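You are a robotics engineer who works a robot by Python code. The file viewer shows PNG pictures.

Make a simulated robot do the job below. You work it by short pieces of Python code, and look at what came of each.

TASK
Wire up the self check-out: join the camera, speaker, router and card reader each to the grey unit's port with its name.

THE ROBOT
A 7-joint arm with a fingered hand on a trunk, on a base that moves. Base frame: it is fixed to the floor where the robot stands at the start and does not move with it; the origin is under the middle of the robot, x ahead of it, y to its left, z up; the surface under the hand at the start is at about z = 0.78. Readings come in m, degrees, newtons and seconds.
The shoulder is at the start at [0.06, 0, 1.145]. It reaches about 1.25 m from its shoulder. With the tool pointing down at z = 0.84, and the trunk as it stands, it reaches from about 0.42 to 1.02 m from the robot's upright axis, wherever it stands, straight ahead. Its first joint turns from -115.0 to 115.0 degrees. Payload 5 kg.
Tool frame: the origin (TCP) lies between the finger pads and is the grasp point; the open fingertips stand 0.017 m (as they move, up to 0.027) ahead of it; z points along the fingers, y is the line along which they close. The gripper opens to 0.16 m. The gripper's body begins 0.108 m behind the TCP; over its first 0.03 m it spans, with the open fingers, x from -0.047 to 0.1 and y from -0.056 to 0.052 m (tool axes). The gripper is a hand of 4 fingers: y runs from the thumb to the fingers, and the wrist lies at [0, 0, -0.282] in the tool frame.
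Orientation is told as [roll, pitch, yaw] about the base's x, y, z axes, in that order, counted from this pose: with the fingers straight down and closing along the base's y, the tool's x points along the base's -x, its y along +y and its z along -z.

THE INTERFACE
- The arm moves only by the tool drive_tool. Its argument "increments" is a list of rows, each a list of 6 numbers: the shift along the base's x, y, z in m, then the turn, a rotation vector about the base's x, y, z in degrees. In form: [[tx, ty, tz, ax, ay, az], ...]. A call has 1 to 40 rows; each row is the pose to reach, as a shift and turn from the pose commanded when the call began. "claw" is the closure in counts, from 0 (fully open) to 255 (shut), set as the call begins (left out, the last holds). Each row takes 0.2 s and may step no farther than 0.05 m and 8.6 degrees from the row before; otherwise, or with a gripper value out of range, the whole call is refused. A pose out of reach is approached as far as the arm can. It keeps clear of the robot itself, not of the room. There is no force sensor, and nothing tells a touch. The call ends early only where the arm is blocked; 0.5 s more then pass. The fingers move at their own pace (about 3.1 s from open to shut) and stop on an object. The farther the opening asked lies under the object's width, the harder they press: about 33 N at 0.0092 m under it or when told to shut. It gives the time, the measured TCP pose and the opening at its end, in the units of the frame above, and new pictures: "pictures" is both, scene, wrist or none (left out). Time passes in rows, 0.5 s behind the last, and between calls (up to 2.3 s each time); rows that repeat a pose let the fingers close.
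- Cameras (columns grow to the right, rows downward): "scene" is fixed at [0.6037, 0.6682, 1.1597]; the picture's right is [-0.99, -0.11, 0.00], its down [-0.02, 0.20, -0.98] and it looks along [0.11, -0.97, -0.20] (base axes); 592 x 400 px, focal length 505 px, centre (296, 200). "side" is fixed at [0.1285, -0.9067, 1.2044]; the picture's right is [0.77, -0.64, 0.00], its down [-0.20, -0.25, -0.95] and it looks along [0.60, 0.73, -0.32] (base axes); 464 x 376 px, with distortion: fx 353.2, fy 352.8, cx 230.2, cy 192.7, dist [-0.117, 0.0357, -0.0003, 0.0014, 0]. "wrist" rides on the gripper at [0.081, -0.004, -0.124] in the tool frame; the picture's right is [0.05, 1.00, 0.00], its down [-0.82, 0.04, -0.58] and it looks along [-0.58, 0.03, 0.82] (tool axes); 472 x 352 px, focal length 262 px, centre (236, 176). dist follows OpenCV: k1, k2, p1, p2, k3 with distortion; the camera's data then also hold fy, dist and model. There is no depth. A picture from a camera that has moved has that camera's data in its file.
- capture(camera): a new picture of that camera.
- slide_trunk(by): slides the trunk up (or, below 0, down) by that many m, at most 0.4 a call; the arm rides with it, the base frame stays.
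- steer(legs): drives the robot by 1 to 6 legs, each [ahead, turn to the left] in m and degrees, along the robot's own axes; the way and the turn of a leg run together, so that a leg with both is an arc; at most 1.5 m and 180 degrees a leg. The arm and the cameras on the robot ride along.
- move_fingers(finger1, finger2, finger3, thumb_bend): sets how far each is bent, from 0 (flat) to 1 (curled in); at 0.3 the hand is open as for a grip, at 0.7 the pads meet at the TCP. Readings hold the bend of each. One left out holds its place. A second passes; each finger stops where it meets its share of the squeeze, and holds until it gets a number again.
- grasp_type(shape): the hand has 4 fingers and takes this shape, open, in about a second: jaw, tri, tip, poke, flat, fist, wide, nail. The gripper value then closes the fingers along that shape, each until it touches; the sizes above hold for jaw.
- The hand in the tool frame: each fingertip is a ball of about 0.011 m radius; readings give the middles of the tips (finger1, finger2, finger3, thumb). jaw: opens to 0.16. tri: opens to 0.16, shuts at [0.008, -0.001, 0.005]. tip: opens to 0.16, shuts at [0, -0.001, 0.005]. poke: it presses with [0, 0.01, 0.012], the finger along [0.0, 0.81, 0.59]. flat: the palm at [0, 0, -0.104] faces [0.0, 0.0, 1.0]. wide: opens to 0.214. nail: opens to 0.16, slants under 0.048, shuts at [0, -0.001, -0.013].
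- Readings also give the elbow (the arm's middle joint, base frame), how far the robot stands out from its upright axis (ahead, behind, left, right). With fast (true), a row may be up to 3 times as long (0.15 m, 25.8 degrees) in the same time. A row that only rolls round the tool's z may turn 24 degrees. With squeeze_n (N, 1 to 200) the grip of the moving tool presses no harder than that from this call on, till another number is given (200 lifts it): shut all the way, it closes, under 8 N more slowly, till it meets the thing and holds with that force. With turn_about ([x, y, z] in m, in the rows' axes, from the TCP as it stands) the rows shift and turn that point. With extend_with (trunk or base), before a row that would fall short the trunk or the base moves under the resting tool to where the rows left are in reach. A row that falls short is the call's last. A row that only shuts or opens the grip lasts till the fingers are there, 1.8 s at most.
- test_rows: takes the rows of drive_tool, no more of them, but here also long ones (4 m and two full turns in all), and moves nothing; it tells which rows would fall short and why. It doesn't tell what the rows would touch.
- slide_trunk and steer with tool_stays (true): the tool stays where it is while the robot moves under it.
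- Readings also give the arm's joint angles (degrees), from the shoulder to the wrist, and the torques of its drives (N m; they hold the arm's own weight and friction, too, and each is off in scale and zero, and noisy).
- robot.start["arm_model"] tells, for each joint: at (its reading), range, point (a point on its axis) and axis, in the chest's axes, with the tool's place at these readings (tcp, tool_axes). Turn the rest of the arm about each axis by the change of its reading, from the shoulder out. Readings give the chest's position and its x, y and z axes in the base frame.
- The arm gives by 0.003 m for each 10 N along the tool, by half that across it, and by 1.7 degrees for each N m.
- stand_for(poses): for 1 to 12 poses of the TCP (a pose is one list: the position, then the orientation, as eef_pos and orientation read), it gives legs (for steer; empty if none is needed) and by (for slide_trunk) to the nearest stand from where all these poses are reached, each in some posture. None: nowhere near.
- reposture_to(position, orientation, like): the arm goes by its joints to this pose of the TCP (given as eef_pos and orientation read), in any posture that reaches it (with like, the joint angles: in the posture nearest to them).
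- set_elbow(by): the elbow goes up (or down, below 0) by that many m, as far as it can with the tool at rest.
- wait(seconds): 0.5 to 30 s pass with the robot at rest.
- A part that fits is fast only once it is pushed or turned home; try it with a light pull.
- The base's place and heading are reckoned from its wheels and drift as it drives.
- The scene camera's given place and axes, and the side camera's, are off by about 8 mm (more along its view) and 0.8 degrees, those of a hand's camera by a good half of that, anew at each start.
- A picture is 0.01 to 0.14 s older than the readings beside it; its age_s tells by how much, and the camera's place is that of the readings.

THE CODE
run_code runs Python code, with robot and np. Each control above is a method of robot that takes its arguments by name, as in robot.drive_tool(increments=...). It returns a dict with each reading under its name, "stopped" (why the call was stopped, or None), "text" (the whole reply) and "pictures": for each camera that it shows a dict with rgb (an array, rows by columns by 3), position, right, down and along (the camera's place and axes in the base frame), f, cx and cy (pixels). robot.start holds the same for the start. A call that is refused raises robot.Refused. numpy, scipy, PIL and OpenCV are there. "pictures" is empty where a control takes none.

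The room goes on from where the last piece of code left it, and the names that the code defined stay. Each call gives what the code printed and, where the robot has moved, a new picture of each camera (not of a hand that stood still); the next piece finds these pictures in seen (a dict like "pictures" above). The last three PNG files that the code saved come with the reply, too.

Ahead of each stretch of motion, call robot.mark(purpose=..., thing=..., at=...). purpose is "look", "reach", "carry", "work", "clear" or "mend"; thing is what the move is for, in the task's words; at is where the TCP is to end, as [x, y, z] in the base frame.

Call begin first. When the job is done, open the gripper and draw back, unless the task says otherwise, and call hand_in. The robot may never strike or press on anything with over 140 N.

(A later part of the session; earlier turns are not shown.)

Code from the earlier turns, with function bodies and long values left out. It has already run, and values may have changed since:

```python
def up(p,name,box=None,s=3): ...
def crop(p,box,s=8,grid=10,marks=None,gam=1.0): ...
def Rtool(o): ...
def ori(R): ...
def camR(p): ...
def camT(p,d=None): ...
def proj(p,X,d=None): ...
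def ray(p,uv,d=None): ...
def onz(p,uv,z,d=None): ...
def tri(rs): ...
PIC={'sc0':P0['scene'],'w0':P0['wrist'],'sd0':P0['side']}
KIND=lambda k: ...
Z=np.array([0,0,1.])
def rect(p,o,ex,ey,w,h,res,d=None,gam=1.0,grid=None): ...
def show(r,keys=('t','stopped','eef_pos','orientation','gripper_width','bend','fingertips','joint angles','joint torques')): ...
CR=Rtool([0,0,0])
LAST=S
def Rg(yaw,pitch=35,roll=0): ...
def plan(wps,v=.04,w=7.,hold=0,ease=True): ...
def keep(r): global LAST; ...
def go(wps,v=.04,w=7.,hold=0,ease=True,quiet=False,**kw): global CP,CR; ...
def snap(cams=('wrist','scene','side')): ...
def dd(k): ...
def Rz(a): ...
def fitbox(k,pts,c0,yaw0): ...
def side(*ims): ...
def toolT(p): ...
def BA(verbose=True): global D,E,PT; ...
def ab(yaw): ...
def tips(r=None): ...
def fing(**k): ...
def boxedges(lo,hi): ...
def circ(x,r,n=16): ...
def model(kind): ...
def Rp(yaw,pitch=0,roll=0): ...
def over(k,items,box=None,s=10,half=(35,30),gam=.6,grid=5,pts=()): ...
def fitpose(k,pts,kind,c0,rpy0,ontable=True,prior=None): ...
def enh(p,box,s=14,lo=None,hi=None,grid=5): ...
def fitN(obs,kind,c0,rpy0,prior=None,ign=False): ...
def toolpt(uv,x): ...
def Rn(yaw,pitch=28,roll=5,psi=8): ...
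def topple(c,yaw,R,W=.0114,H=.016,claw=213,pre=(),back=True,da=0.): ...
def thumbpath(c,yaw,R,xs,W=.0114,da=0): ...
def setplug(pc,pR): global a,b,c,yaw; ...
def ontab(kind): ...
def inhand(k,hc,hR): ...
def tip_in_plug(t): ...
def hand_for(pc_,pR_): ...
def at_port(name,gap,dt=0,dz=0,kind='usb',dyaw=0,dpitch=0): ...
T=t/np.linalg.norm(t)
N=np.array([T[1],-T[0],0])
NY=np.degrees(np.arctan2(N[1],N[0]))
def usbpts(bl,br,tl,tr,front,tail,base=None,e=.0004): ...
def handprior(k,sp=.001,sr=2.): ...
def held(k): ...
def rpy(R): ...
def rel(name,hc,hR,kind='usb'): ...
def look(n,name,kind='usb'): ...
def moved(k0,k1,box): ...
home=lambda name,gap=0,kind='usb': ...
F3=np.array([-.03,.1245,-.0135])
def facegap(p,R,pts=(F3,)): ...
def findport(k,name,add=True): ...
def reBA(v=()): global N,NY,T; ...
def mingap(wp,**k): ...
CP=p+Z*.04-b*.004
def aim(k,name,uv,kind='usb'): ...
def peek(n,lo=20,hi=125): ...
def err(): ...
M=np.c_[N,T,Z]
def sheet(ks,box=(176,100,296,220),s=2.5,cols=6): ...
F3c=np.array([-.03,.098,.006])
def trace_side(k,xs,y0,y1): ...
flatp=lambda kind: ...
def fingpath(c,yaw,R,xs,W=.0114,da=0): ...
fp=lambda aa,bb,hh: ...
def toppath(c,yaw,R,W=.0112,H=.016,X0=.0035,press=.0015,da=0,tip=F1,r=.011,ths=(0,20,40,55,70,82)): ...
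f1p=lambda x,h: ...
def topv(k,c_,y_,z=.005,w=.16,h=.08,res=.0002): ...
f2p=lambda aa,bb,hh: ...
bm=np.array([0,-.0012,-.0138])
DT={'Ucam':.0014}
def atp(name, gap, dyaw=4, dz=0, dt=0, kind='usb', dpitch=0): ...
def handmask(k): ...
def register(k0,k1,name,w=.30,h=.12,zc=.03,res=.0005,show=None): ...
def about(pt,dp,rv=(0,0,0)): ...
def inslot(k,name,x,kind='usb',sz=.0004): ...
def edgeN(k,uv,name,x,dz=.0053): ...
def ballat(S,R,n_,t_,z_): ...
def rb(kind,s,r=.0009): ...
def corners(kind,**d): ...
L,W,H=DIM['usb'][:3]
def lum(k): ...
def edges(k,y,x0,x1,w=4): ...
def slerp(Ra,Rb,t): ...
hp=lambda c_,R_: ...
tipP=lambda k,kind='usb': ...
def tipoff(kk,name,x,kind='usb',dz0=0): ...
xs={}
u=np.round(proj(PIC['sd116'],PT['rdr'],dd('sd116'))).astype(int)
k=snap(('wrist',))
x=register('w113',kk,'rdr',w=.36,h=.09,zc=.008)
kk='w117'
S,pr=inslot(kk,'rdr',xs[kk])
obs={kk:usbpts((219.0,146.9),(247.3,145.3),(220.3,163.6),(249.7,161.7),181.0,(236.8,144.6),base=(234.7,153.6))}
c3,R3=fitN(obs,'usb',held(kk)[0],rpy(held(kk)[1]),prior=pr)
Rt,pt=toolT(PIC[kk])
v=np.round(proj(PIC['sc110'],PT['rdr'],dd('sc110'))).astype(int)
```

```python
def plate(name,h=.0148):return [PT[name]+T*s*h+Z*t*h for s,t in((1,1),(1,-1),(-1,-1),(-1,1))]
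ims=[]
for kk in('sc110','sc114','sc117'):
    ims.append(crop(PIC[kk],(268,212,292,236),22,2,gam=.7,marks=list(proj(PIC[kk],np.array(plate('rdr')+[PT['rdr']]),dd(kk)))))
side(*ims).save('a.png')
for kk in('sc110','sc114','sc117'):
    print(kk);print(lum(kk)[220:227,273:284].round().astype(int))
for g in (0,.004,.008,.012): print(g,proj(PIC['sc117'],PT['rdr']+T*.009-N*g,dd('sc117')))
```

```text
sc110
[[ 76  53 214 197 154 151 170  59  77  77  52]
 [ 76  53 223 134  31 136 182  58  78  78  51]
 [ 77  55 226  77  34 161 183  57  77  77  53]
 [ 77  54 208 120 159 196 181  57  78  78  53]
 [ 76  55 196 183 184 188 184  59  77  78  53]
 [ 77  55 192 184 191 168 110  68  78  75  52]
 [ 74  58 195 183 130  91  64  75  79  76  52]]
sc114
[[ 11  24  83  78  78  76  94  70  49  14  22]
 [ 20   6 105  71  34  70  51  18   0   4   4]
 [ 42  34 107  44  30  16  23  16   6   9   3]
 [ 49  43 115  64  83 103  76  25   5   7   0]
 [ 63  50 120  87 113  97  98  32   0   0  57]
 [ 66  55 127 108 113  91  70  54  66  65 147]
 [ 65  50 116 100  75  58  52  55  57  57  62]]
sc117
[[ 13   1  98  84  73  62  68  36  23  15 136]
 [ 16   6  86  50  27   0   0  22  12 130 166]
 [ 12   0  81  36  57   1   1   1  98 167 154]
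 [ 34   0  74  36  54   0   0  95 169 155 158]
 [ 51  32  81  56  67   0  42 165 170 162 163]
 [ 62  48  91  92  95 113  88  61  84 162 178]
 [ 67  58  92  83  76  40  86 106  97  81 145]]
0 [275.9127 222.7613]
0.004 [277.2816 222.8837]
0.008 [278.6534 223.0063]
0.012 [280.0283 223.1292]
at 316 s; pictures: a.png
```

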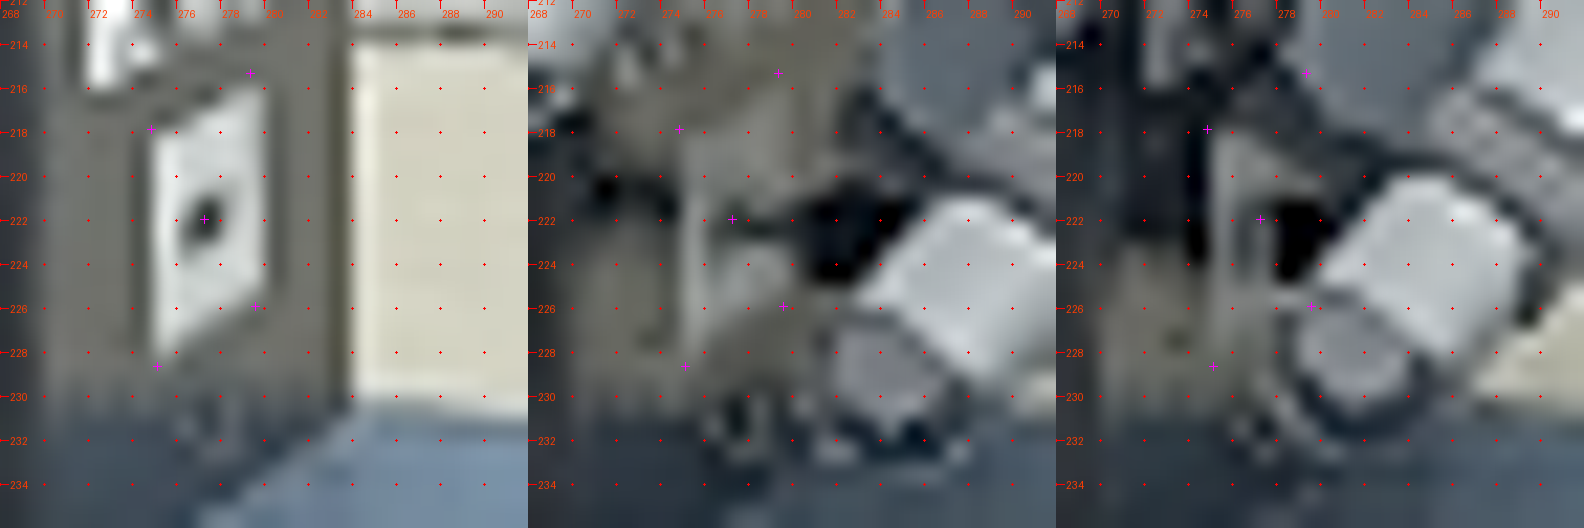

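```python
go([(CP,CR)],claw=255,squeeze_n=6,quiet=True)
go([about(CP,(-9,-1.0,.3))],v=.003,hold=0);err()
k=snap()
kk='w%d'%k
x=register('w113',kk,'rdr',w=.36,h=.09,zc=.008);x[1]-=.4;xs[kk]=x
side(crop(PIC[kk],(195,135,265,220),11,5,gam=.6),enh(PIC[kk],(195,135,265,220),11,lo=0,hi=50)).save('a.png')
print(lum(kk)[176:208,230].round());print(lum('sc%d'%k)[220:227,273:284].round().astype(int))
```

```text
{'t': 318.3, 'stopped': None, 'eef_pos': [0.772, -0.6151, 0.823], 'orientation': [9.1, -31.3, -13.1], 'gripper_width': 0.007, 'bend': [0.25, 0.72, 0.25, 0.59], 'fingertips': [[0.03, 0.0971, 0.0045], [-0.0002, 0.0156, -0.0096], [-0.03, 0.0968, 0.0036], [-0.0002, -0.0177, -0.0135]], 'joint angles': [76.7, 79.8, 62.1, 68.1, -52.7, 38.9, -104.4], 'joint torques': [0.65, -51.74, 10.79, -8.39, 0.35, -1.14, -0.38]}
rows 5 err mm [ 0.9 -0.2 -0.7] deg [-0.03 -0.01  0.16]
short by N,T,Z [-0.9 -0.1  0.7]
snap 118
face shift T,Z,N mm, roll,yaw [-0.98  0.18 -1.3  -0.65 -3.65] corr 0.88 13801
[13. 13. 13. 10. 11. 11.  9. 11.  9. 14. 58. 68. 68. 70. 70. 71. 72. 73. 77. 54. 35. 35. 39. 41. 13.  3.  9.  9. 11.  8. 11. 11.]
[[ 41  22  94  82  64  83  72  32  43  41  34]
 [  8   0 118  56  63  52   8  18  33  40  85]
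 [  7   0 100  43  31  10   2   5   5   2   2]
 [ 20   0 114  59  47   8   5  13   9  14   9]
 [ 39  30 110  83  95  31   0   3   9   9  13]
 [ 51  42 114  93  78  80  48  17  26   0   0]
 [ 70  57 125  93  69  60  60  61  67  67  52]]
at 318 s; pictures: scene, wrist, side, a.png
```

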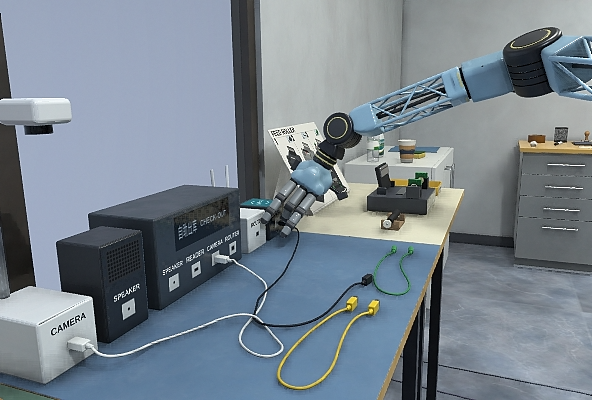

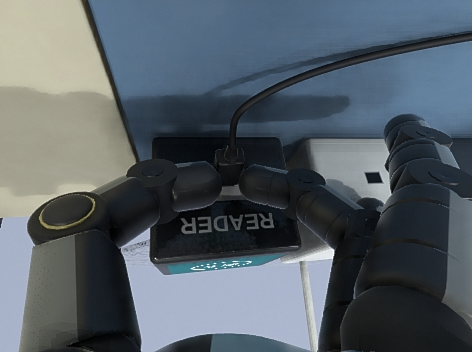

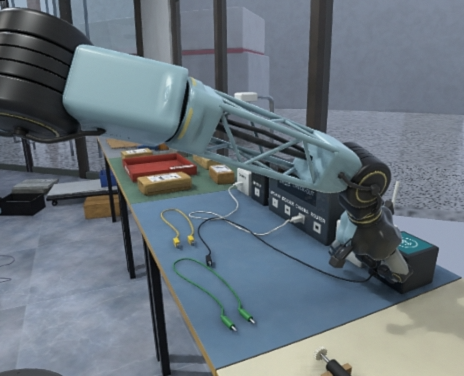

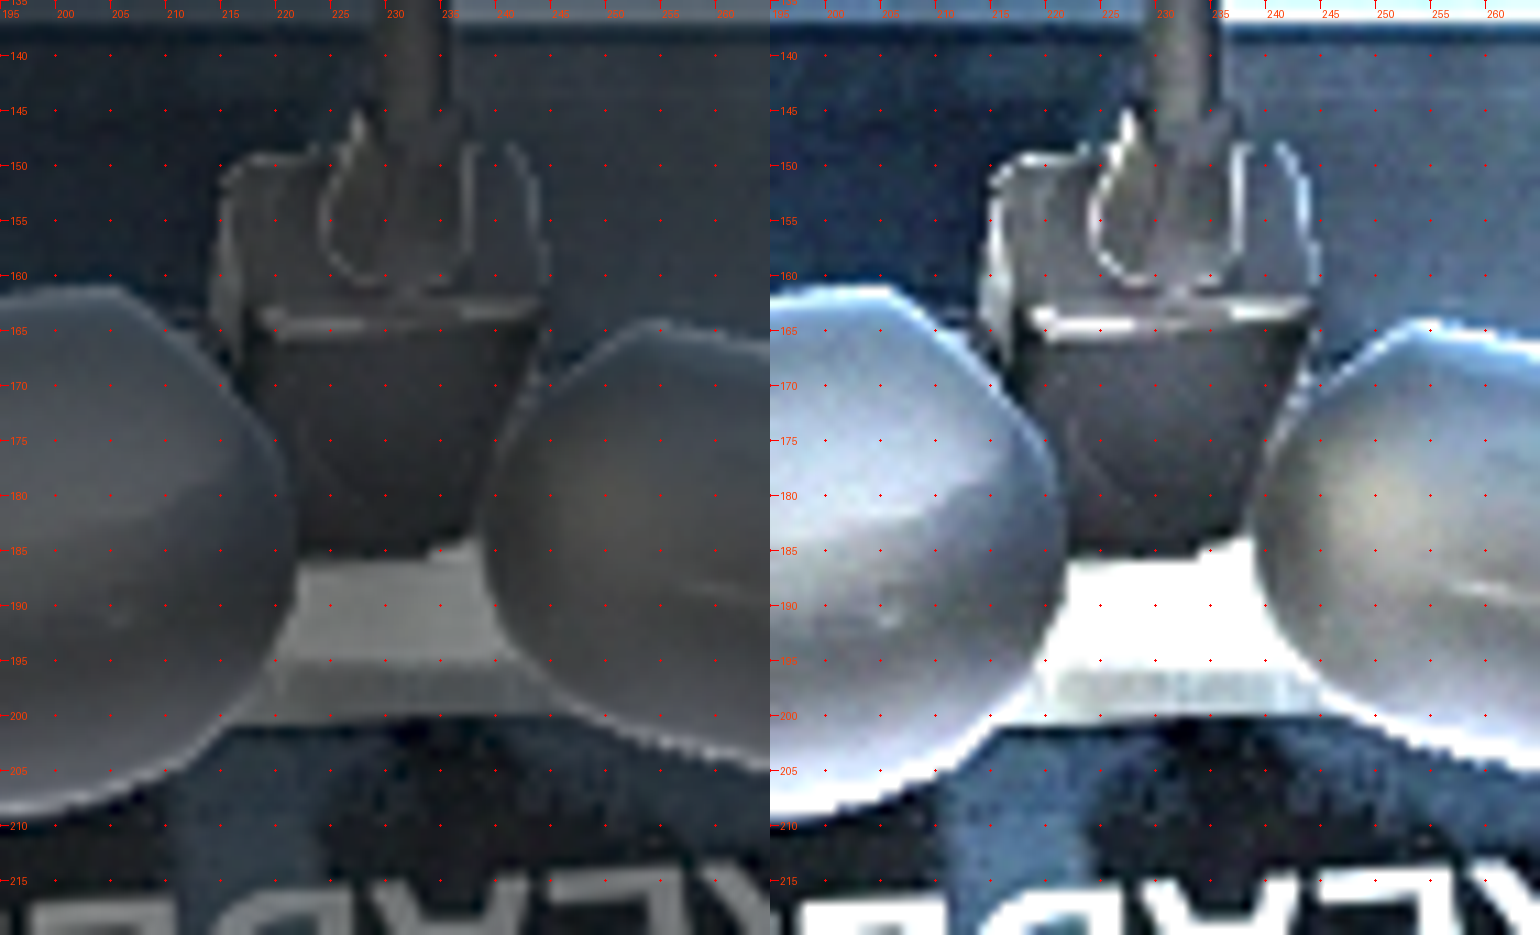

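```python
kk='w118'
x=register('w113',kk,'rdr',w=.16,h=.09,zc=.008);x[1]-=.4;xs[kk]=x
for k_ in('w116','w117'):print(register('w113',k_,'rdr',w=.16,h=.09,zc=.008))
S,pr=inslot(kk,'rdr',xs[kk]);print(edgeN(kk,(236,184.2),'rdr',xs[kk]))
obs={kk:usbpts((215.6,150.0),(242.9,148.3),(216.8,165.3),(245.0,163.3),184.7,(232.6,146.0),base=(230.9,155.2))}
c3,R3=fitN(obs,'usb',held(kk)[0],rpy(held(kk)[1]),prior=pr)
print('housing front - slot',np.round((c3+R3[:,0]*L/2-S)@M*1e3,1),np.round(rpy(Rz(-NY)@R3),1))
Rt,pt=toolT(PIC[kk]);print('balls in plug',(pt+np.array(LAST['fingertips'])[[1,3]]@Rt.T-c3)@R3*1e3)
over(kk,[('usb',c3,R3)],(195,135,265,220),11,pts=[S]).save('a.png')
over('sc118',[('usb',c3,R3)],half=(22,18),s=18).save('b.png')
print(facegap(np.array(LAST['eef_pos']),CR,(F3,F3c)))
```

```text
face shift T,Z,N mm, roll,yaw [-0.66  0.05 -0.7   0.03 -0.49] corr 0.92 11148
face shift T,Z,N mm, roll,yaw [-0.97  0.82  0.64 -0.12  0.01] corr 0.9 9766
[-0.9706  0.8168  0.6397 -0.1202  0.0132]
face shift T,Z,N mm, roll,yaw [-0.52 -0.15 -0.67 -0.15 -0.41] corr 0.86 9600
[-0.5163 -0.1517 -0.6684 -0.1469 -0.4062]
[-9.5  5.8  5.3]
[  0.775   -0.6162   0.8173 -14.0729  -4.9985  -0.8213] sd [1.  0.2 0.4 0.7 0.9 1. ] [ 0.4 -1.4 -1.1  0.   1.8 -1.4  0.4 -0.  -0.5 -0.8  1.6 -1.1  1.1  0.3  0.7]
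housing front - slot [-7.5 -0.2 -0.4] [ 2.  -5.  -0.8]
balls in plug [[ -8.8987  14.1046  17.2722]
 [ -7.8633 -19.3581  15.4625]]
[0.022, 0.009]
at 318 s; pictures: a.png, b.png
```

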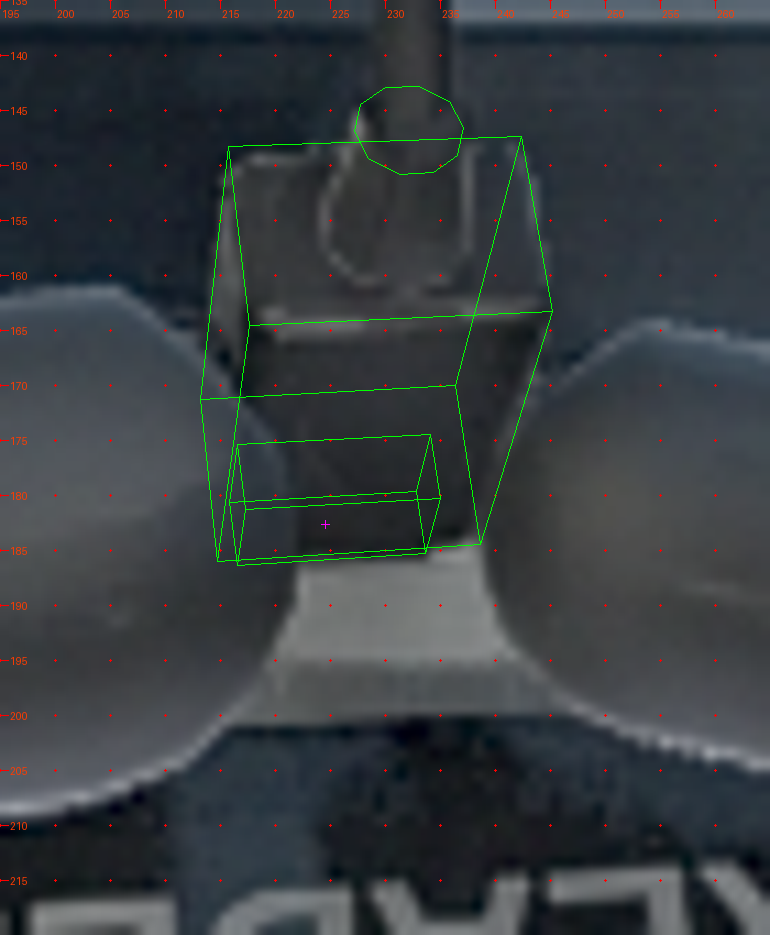

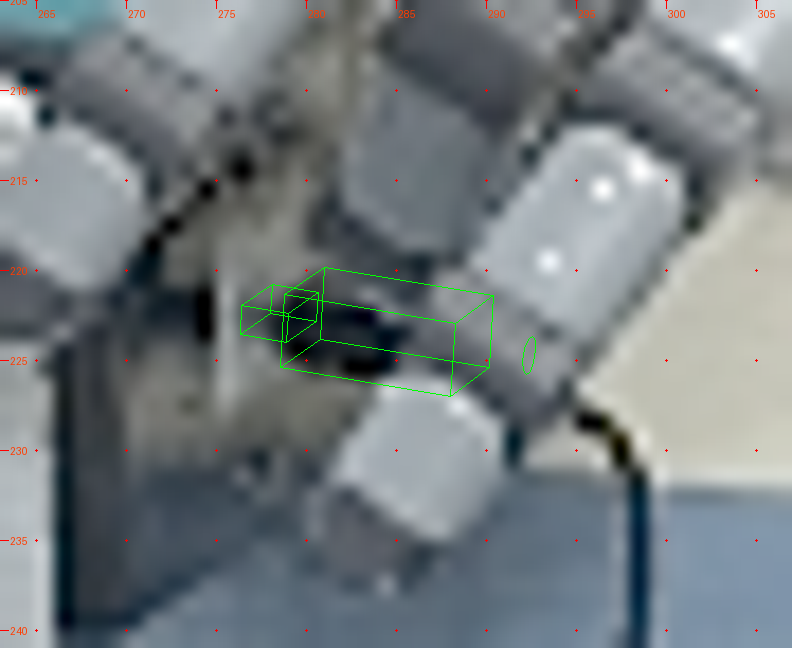

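```python
go([(CP,CR)],claw=255,squeeze_n=28,quiet=True)
fing(finger1=0,finger3=0)
go([about(CP,(1.0,0,2.6))],quiet=True)
go([about(CP,(6.5,0,0))],v=.007,ease=False,hold=1);err()
k=snap()
kk='w%d'%k
x=register('w113',kk,'rdr',w=.16,h=.09,zc=.008);x[1]-=.4;xs[kk]=x
side(crop(PIC[kk],(195,135,265,220),11,5,gam=.6),enh(PIC[kk],(195,135,265,220),11,lo=0,hi=50)).save('a.png')
print(lum(kk)[176:208,230].round());print(lum('sc%d'%k)[220:227,273:284].round().astype(int))
```

```text
320.2 0.1284 [0.03, 0.72, 0.01, 0.59] [[0.0302, 0.124, -0.0139], [-0.0002, 0.0156, -0.0096], [-0.0301, 0.1255, -0.016], [-0.0002, -0.0177, -0.0135]] [0.7719, -0.6154, 0.8232] [9.2, -31.3, -13.4]
{'t': 321.7, 'stopped': None, 'eef_pos': [0.7768, -0.6179, 0.8271], 'orientation': [9.1, -31.2, -13.2], 'gripper_width': 0.1272, 'bend': [0.03, 0.72, 0.0, 0.87], 'fingertips': [[0.0302, 0.124, -0.0139], [0.0, 0.0155, -0.009], [-0.0301, 0.1255, -0.016], [-0.0008, -0.0145, -0.0146]], 'joint angles': [76.0, 79.9, 62.3, 66.8, -52.4, 39.7, -104.7], 'joint torques': [-2.43, -51.87, 12.93, -8.81, 0.52, -2.81, -0.46]}
rows 2 err mm [-1.5 -0.9  0.8] deg [-0.01  0.08  0.06]
short by N,T,Z [ 1.2  1.3 -0.8]
snap 119
face shift T,Z,N mm, roll,yaw [-0.39  1.47 -0.41 -0.23 -0.02] corr 0.86 8070
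[18. 20. 17. 18. 19. 22. 22. 23. 26. 25. 29. 31. 35. 47. 70. 75. 78. 16. 11. 13. 13. 11. 15. 16. 18. 19. 19. 15. 16. 16. 13.  7.]
[[ 12   6  98  67  70  51  14  16  35  41  98]
 [ 16   8 114  63  49   0   4   5   0  50 161]
 [ 10   1  87  41  26   1   8   4  12 175 149]
 [ 54  23 107  54  50   0   1   8 152 163 145]
 [ 64  43 105  51  64  12  34  69  72 136 162]
 [ 69  59 106  87  99  84  86  60  71  60 117]
 [ 69  55 103  82  69  63  58  81  82  77  60]]
at 322 s; pictures: scene, wrist, side, a.png
```

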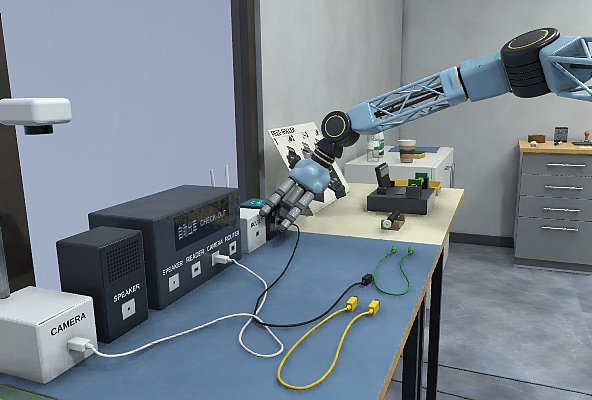

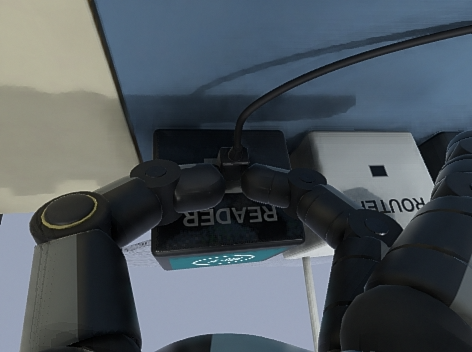

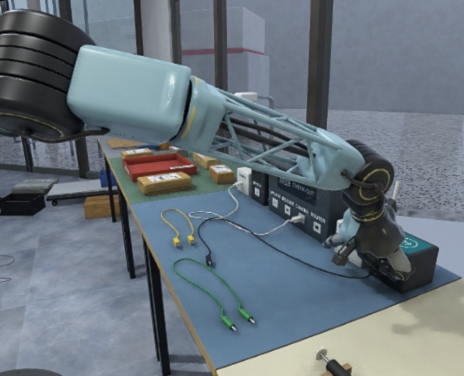

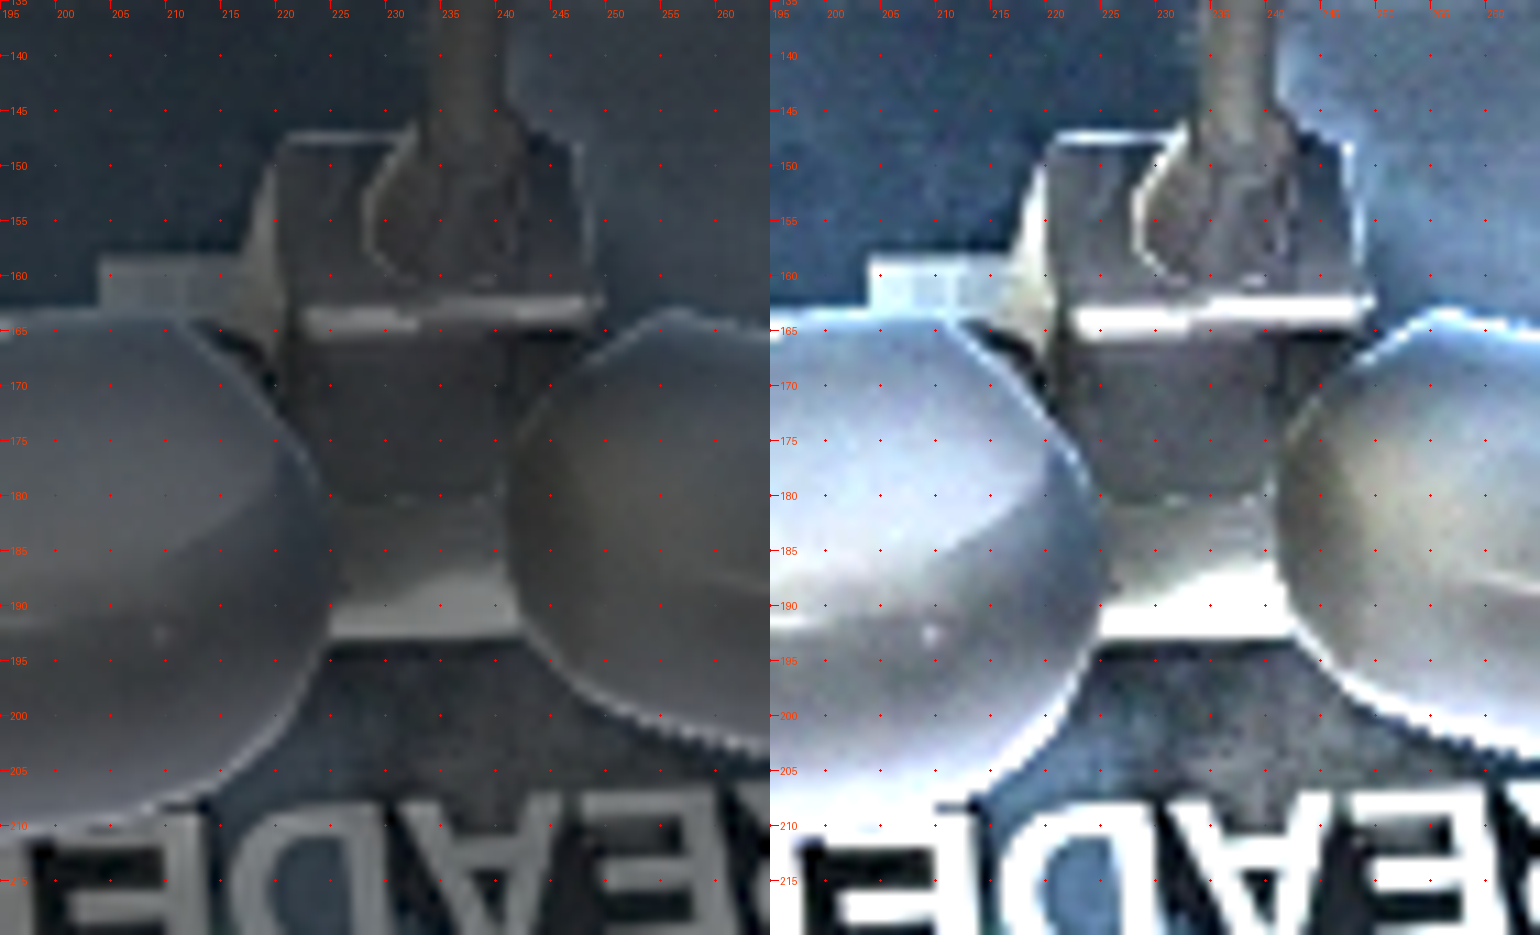

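```python
EE={'w114':(0.7633,-0.6128,0.8237),'w115':(0.77,-0.6151,0.8225),'w116':(0.7757,-0.6153,0.8255),'w117':(0.7791,-0.6183,0.8249),'w118':(0.772,-0.6151,0.823),'w119':(0.7768,-0.6179,0.8271)}
def Spic(name,x):return PT[name]+T*(DT.get(name,0)+x[0]*1e-3)+Z*x[1]*1e-3+N*x[2]*1e-3
def Scmd(kk,name,x):return Spic(name,x)+np.array(EE[kk])-toolT(PIC[kk])[1]
Ss=np.array([Scmd(k_,'rdr',xs[k_]) for k_ in EE]);print(np.round((Ss-PT['rdr'])@M*1e3,1));S=Ss.mean(0)
_snap=snap
def snap(cams=('wrist','scene','side')):
    k=_snap(cams);EE['w%d'%k]=tuple(LAST['eef_pos']);return k
print('ball now',(CP+CR@bm-S)@M*1e3,(np.array(LAST['eef_pos'])+CR@bm-S)@M*1e3)
R=Rn(NY+2,33,3,0)
go([about(CP,(-1,-1,-.5))],claw=222,quiet=True)
now=(CP+CR@bm-S)@M*1e3
go([ballat(S,CR,-40,now[1],now[2]),ballat(S,slerp(CR,R,.6),-50,-1,13)],v=.009,hold=0);err()
k=snap()
kk='w%d'%k
x=register('w113',kk,'rdr',w=.16,h=.09,zc=.008);x[1]-=.4;xs[kk]=x
side(crop(PIC[kk],(195,145,265,230),11,5,gam=.6),enh(PIC[kk],(195,145,265,230),11,lo=0,hi=70)).save('a.png')
crop(PIC['sc%d'%k],(268,205,310,236),22,2,gam=.7).save('b.png')
```

```text
[[-0.1  1.3  0.1]
 [ 0.9  1.8 -0.2]
 [ 1.2  2.4  1.2]
 [ 0.   0.5  0.7]
 [ 0.3  1.8 -0.5]
 [-0.1  1.5  0.2]]
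ball now [-25.4075  -3.8055  18.4014] [-26.589   -5.0918  19.179 ]
{'t': 324.2, 'stopped': None, 'eef_pos': [0.7557, -0.6089, 0.8209], 'orientation': [5.8, -32.5, -14.7], 'gripper_width': 0.02, 'bend': [0.01, 0.7, 0.01, 0.56], 'fingertips': [[0.0305, 0.1256, -0.0152], [-0.0001, 0.0214, -0.0121], [-0.0305, 0.1243, -0.0147], [-0.0004, -0.0221, -0.0148]], 'joint angles': [77.4, 75.3, 56.7, 75.5, -56.0, 30.9, -95.7], 'joint torques': [0.14, -50.11, 10.77, -8.76, 0.3, -1.53, -0.45]}
rows 5 err mm [ 0.1 -0.4  0. ] deg [-0.06 -0.24  0.25]
short by N,T,Z [-0.2  0.3 -0. ]
snap 120
face shift T,Z,N mm, roll,yaw [-0.61  1.3   0.92  0.07  0.27] corr 0.97 14538
at 324 s; pictures: scene, wrist, side, a.png, b.png
```

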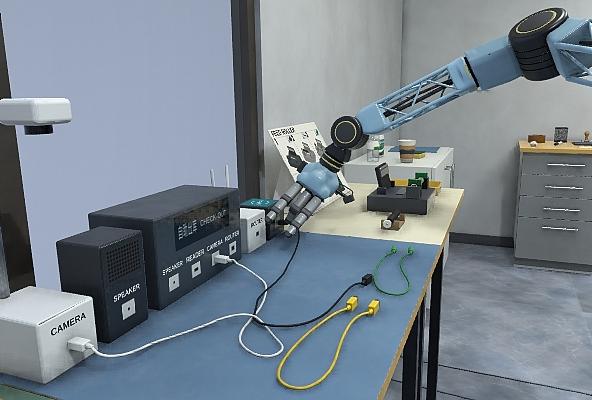

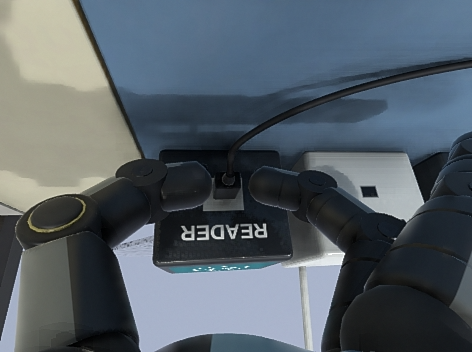

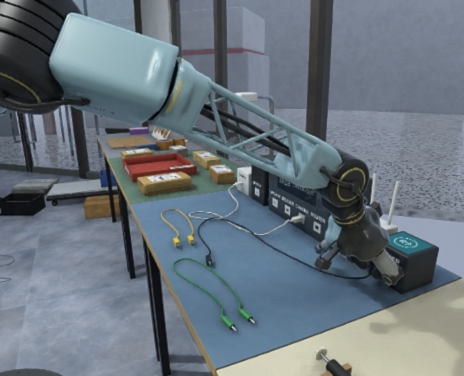

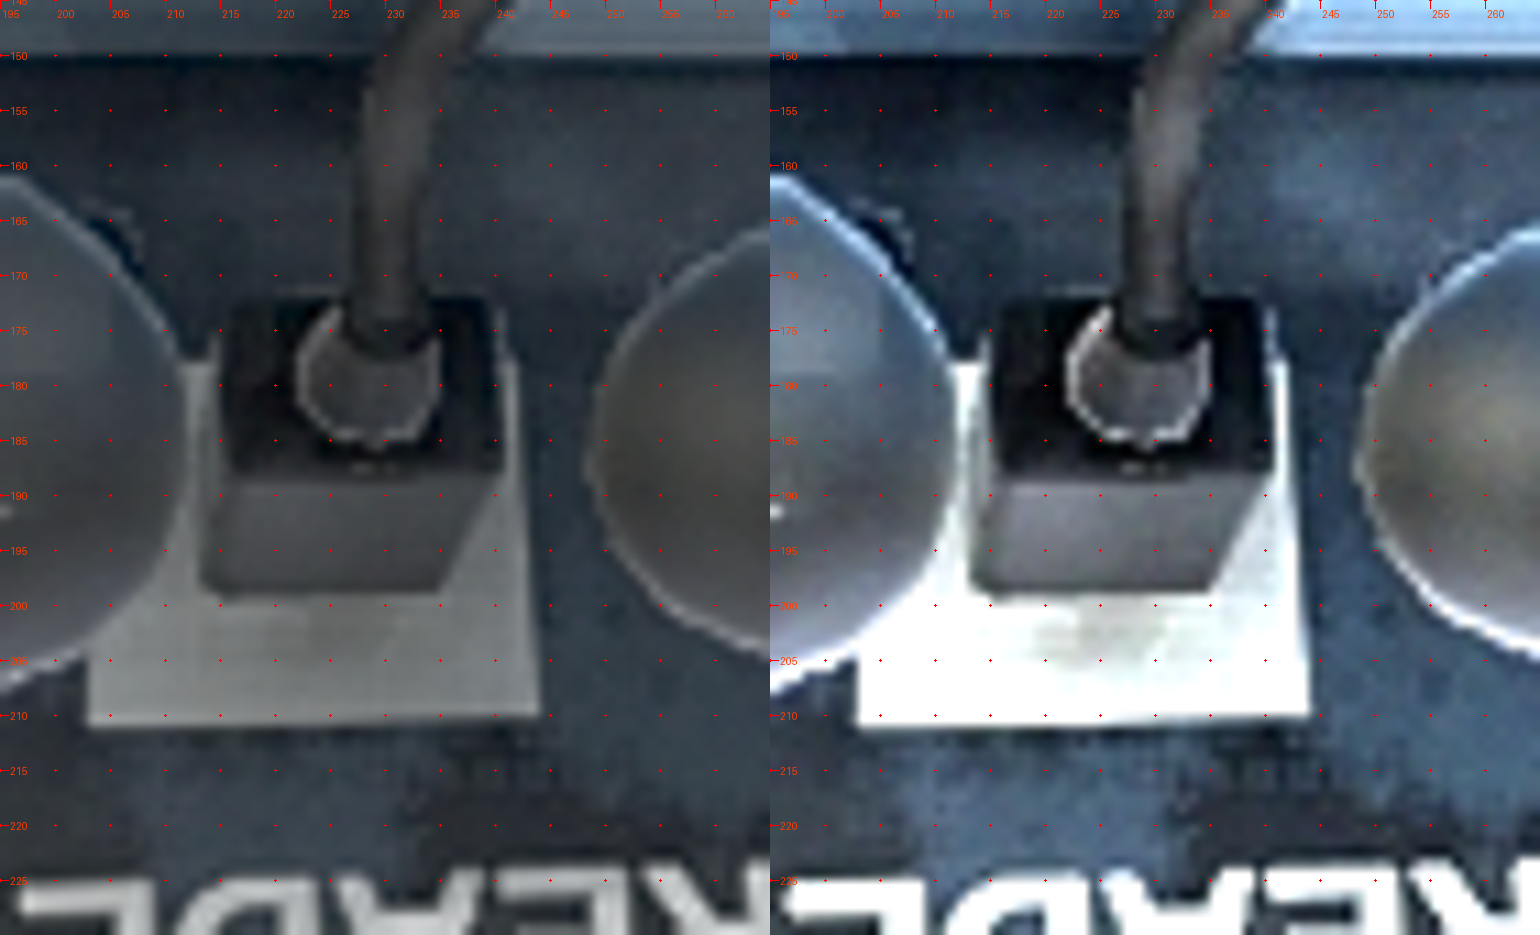

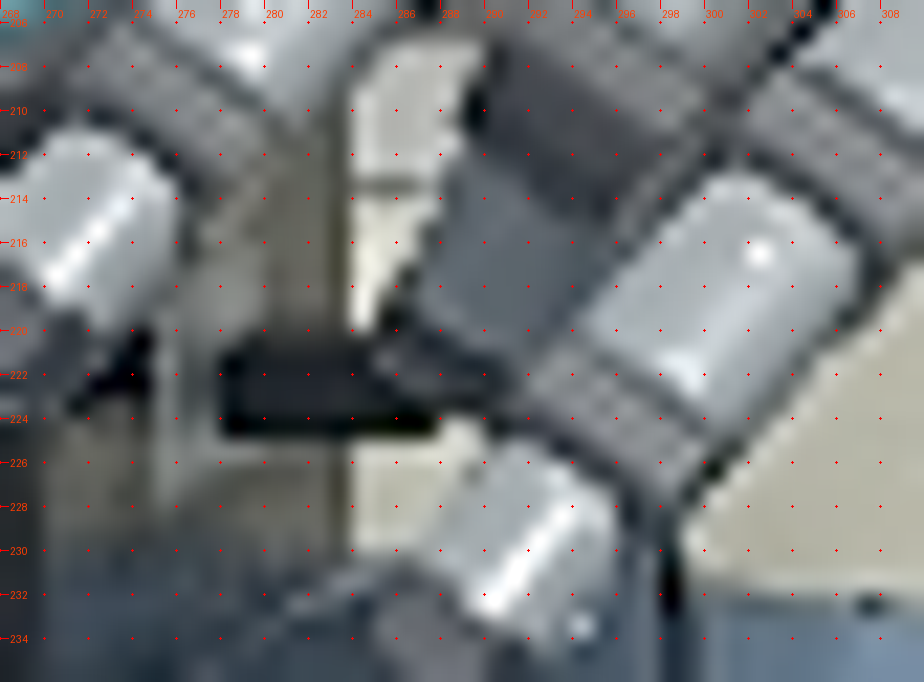

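```python
kk='w120';Sp,pr=inslot(kk,'rdr',xs[kk]);print(edgeN(kk,(224,199.0),'rdr',xs[kk]))
obs={kk:usbpts((214.8,172.6),(239.9,172.0),(215.4,188.6),(241.0,187.8),199.0,(229.8,173.5),base=(228.3,179.3))}
obs[kk].update({('p',L/2-.0004,-W/2+.0004,H/2-.0004):(213.4,199.2),('p',L/2-.0004,W/2-.0004,H/2-.0004):(234.8,198.7)})
c3,R3=fitN(obs,'usb',PT['rdr']-N*.018,[NY,0,0],prior=pr)
print('housing front - slot',np.round((c3+R3[:,0]*L/2-Sp)@M*1e3,1),'rear',np.round((c3-R3[:,0]*L/2-Sp)@M*1e3,1),np.round(rpy(Rz(-NY)@R3),1))
print((Scmd(kk,'rdr',xs[kk])-S)@M*1e3)
over(kk,[('usb',c3,R3)],(195,145,265,230),11,pts=[Sp]).save('a.png')
```

```text
[-3.6  0.   5.3]
[  0.7789  -0.6164   0.821  -17.0653   1.6733  -0.875 ] sd [1.3 0.3 0.4 0.5 0.6 0.9] [ 0.7 -0.5 -0.7  0.2  1.  -1.2 -0.3 -0.7 -0.3 -0.3  1.7 -0.7  0.3  0.9 -0.1 -0.5 -0.3 -0.3  1. ]
housing front - slot [-5.2 -0.   0.6] rear [-32.2   0.4   1.4] [-1.   1.7 -0.9]
[ 0.5322  0.4662 -0.2847]
at 324 s; pictures: a.png
```

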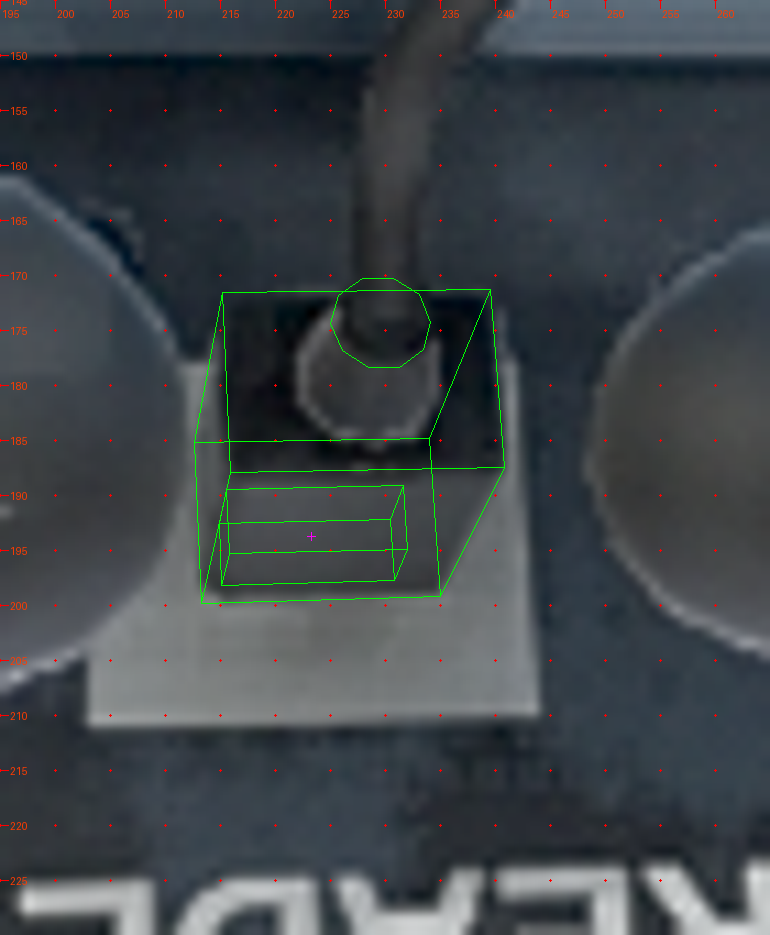

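```python
go([ballat(S,R,-49,.2,8.2)],claw=244,v=.005,hold=1,quiet=True)
go([ballat(S,R,-42,.6,8.0),ballat(S,R,-34.5,1.2,7.0)],v=.003,hold=1);err()
k=snap()
kk='w%d'%k
x=register('w113',kk,'rdr',w=.16,h=.09,zc=.008);x[1]-=.4;xs[kk]=x
print('ball',(np.array(LAST['eef_pos'])+CR@bm-S)@M*1e3)
Sp=Spic('rdr',x)
side(over(kk,[('usb',Sp-N*L/2,Rp(NY))],(195,145,265,230),11),enh(PIC[kk],(195,145,265,230),11,lo=0,hi=70)).save('a.png')
crop(PIC['sc%d'%k],(268,205,310,236),22,2,gam=.7).save('b.png');print(lum('sc%d'%k)[220:227,273:284].round().astype(int))
```

```text
{'t': 327.1, 'stopped': None, 'eef_pos': [0.7642, -0.6126, 0.8159], 'orientation': [3.5, -33.0, -16.3], 'gripper_width': 0.0079, 'bend': [0.04, 0.73, 0.01, 0.87], 'fingertips': [[0.0306, 0.1217, -0.0106], [-0.0001, 0.0139, -0.0126], [-0.0302, 0.1253, -0.0157], [-0.0005, -0.0149, -0.015]], 'joint angles': [75.2, 74.0, 53.6, 75.6, -59.4, 27.9, -88.9], 'joint torques': [-9.99, -50.63, 18.29, -10.96, 0.21, -5.9, -0.38]}
rows 8 err mm [-6.9 -1.2  1. ] deg [-0.08 -0.03 -0.31]
short by N,T,Z [ 6.3  3.  -1. ]
snap 121
face shift T,Z,N mm, roll,yaw [-0.37  0.63  1.49 -0.07  0.66] corr 0.93 15257
ball [-40.8104  -1.8433   7.9918]
[[  0   0  84  61  16  29  34  36  34  33  78]
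 [  4   0  87  23   2   9   8   3  25  21  45]
 [  1   0  81  33   7  12  15  10  53  31  11]
 [ 27   0  82  18   2  11  11  10  35  41  26]
 [ 39  23  72  26  43   0   0   0   1   0  54]
 [ 53  40 101  78 117 114  96  57  61  55  41]
 [ 58  48 101  98  71  57  48  54  56  54  38]]
at 327 s; pictures: scene, wrist, side, a.png, b.png
```

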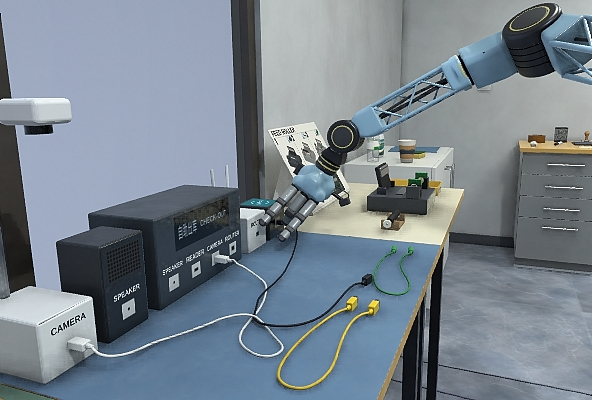

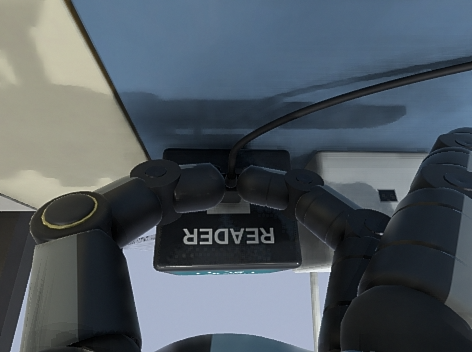

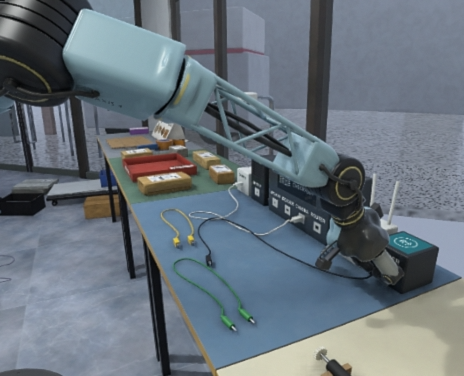

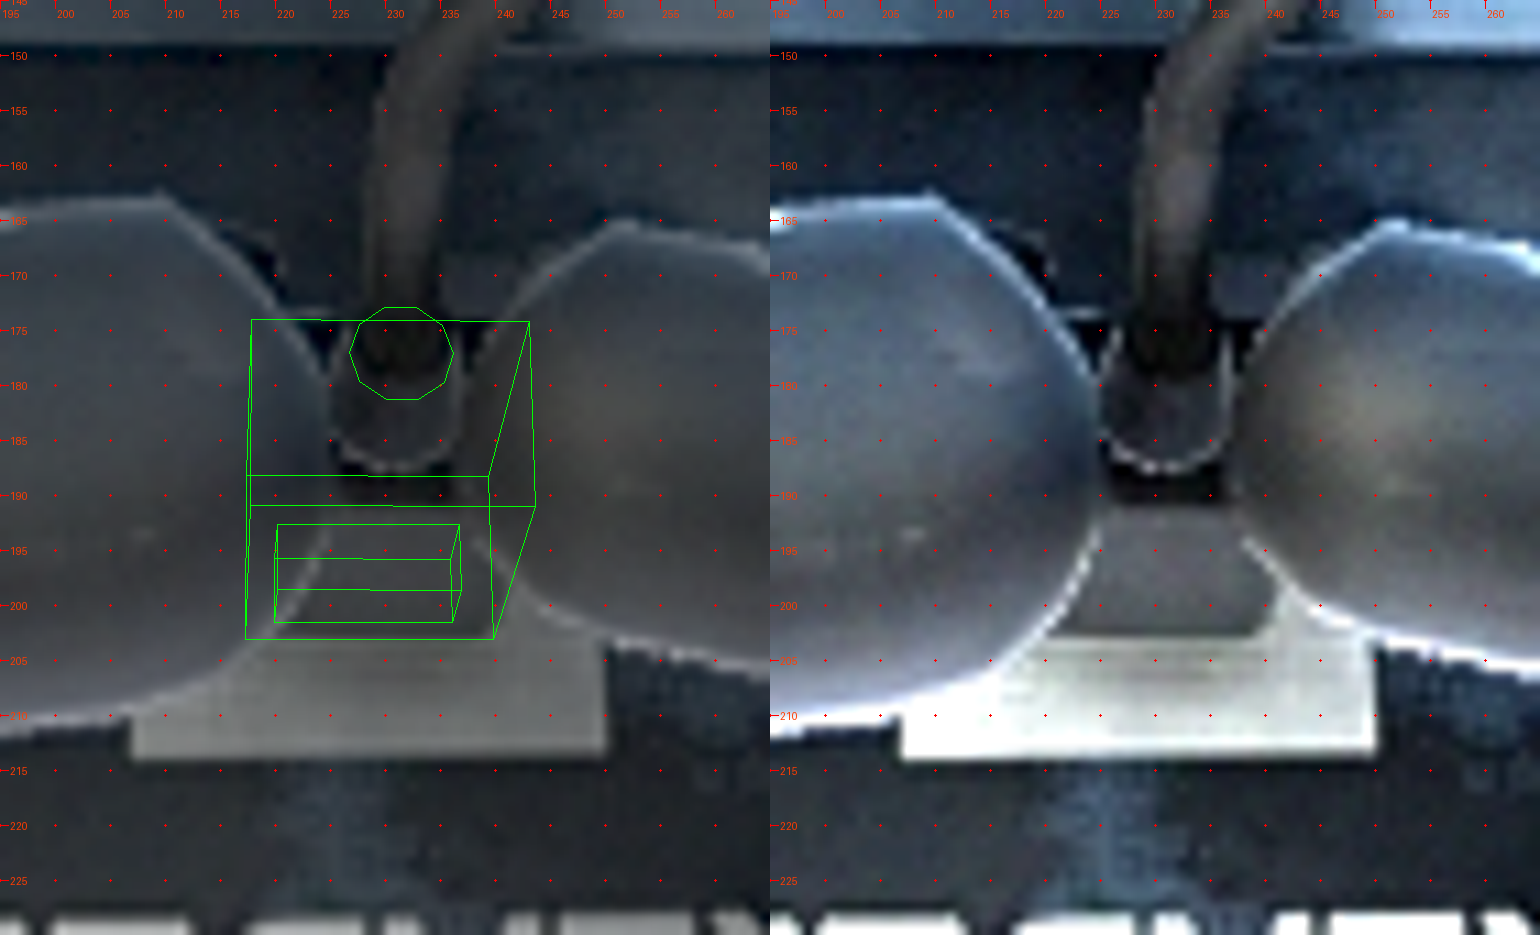

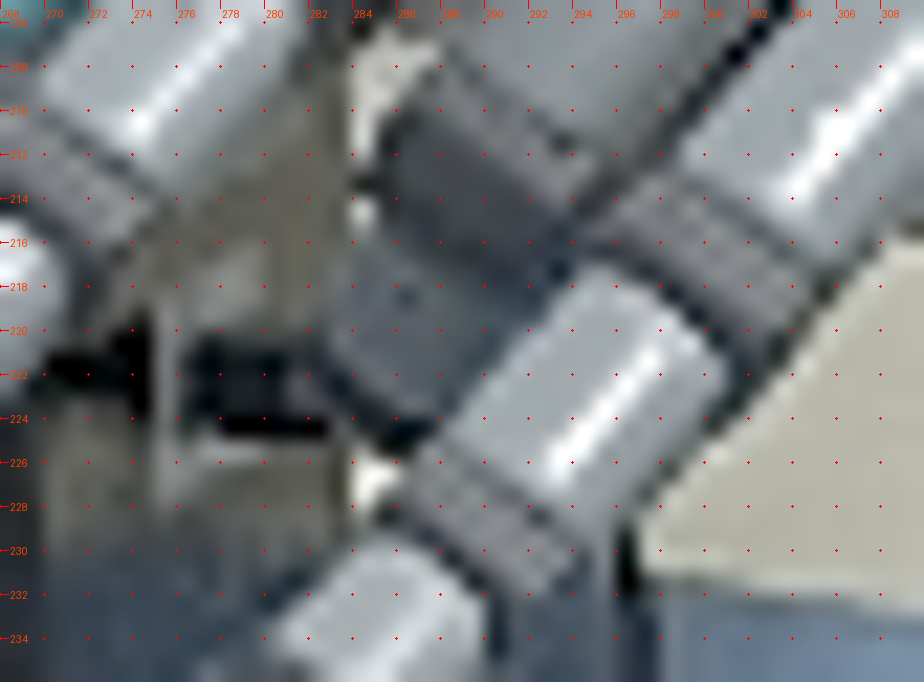

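```python
robot.mark(purpose='work',thing='light pull on the black plug in the card reader port',at=ballat(S,R,-24,0,1)[0].round(4).tolist())
R13=Rn(NY+13,33,3,0)
go([ballat(S,R,-44,0,8)],claw=218,v=.006,quiet=True)
go([ballat(S,slerp(R,R13,.7),-32,0,4),ballat(S,R13,-21,0,1)],v=.008,w=4,quiet=True)
go([(CP,CR)],claw=238,squeeze_n=22,hold=1);err()
k0=snap(('wrist','scene'))
go([about(CP,(-4.5,0,0))],v=.002,hold=1);err()
k=snap(('wrist','scene'))
ims=[]
for k_ in(k0,k):
    kk='w%d'%k_;x=register('w113',kk,'rdr',w=.16,h=.09,zc=.008);x[1]-=.4;xs[kk]=x;Sp=Spic('rdr',x)
    ims.append(over(kk,[('usb',Sp-N*L/2,Rp(NY))],(195,145,265,230),11));print(lum('sc%d'%k_)[220:227,273:284].round().astype(int))
side(*ims).save('a.png')
side(*[crop(PIC['sc%d'%k_],(265,205,300,236),22,2,gam=.7) for k_ in(k0,k)]).save('b.png')
```

```text
{'t': 331.6, 'stopped': None, 'eef_pos': [0.784, -0.6146, 0.8095], 'orientation': [3.3, -32.7, -5.4], 'gripper_width': 0.0121, 'bend': [0.17, 0.73, 0.16, 0.57], 'fingertips': [[0.0302, 0.1057, -0.0009], [0.0004, 0.0144, -0.0119], [-0.0298, 0.1066, -0.0001], [-0.0001, -0.0202, -0.0132]], 'joint angles': [75.5, 80.9, 61.8, 67.5, -55.8, 37.1, -108.6], 'joint torques': [-0.88, -51.08, 12.96, -7.82, 0.5, -2.11, -0.48]}
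rows 2 err mm [0.4 0.2 0.6] deg [-0.21  0.27 -0.52]
short by N,T,Z [-0.3 -0.3 -0.6]
snap 122
{'t': 333.3, 'stopped': None, 'eef_pos': [0.7817, -0.6142, 0.8102], 'orientation': [3.5, -32.8, -5.3], 'gripper_width': 0.0121, 'bend': [0.23, 0.72, 0.16, 0.56], 'fingertips': [[0.0302, 0.0993, 0.0021], [0.0004, 0.0144, -0.0119], [-0.0298, 0.1066, -0.0001], [0.0007, -0.0218, -0.0141]], 'joint angles': [75.9, 80.7, 61.8, 68.1, -55.7, 36.9, -108.7], 'joint torques': [1.04, -51.27, 10.5, -6.6, 0.38, -0.75, -0.47]}
rows 5 err mm [ 2.4 -0.6  1.3] deg [-0.05  0.15 -0.31]
short by N,T,Z [-2.5 -0.1 -1.3]
snap 123
face shift T,Z,N mm, roll,yaw [ 0.45 -0.68  1.33 -0.11  0.04] corr 0.82 15301
[[ 93  23  40  42  14   9  84  69  62  65  66]
 [ 23   0  56  16   0  60  85  66  69  65  65]
 [  0   0  51  27  11  13  83  66  66  65  64]
 [ 39   8  60  14  32  15  67  79  70  65  68]
 [ 51  38  81  51  21  26  10  45  81  68  65]
 [ 59  51  98  76  38  19  30  20  36  71  76]
 [ 62  53 102  98  97  53  25  26  26  16  35]]
face shift T,Z,N mm, roll,yaw [ 0.64  0.09 -0.19  0.02 -0.  ] corr 0.85 15374
[[113  79  39  39  25  29  22  77  68  63  67]
 [121  18  52  21   1   0  93  81  67  70  66]
 [ 73   0  48  32   3   8  14  83  68  68  65]
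 [ 18   4  59  15   0  27  19  50  84  72  61]
 [ 48  39  66  43  32  23  26  16  30  84  68]
 [ 55  47  80 108  81  48  19  31  20  12  76]
 [ 60  54  84  93  71  71  50  27  26  23  20]]
at 333 s; pictures: scene, wrist, side, a.png, b.png
```

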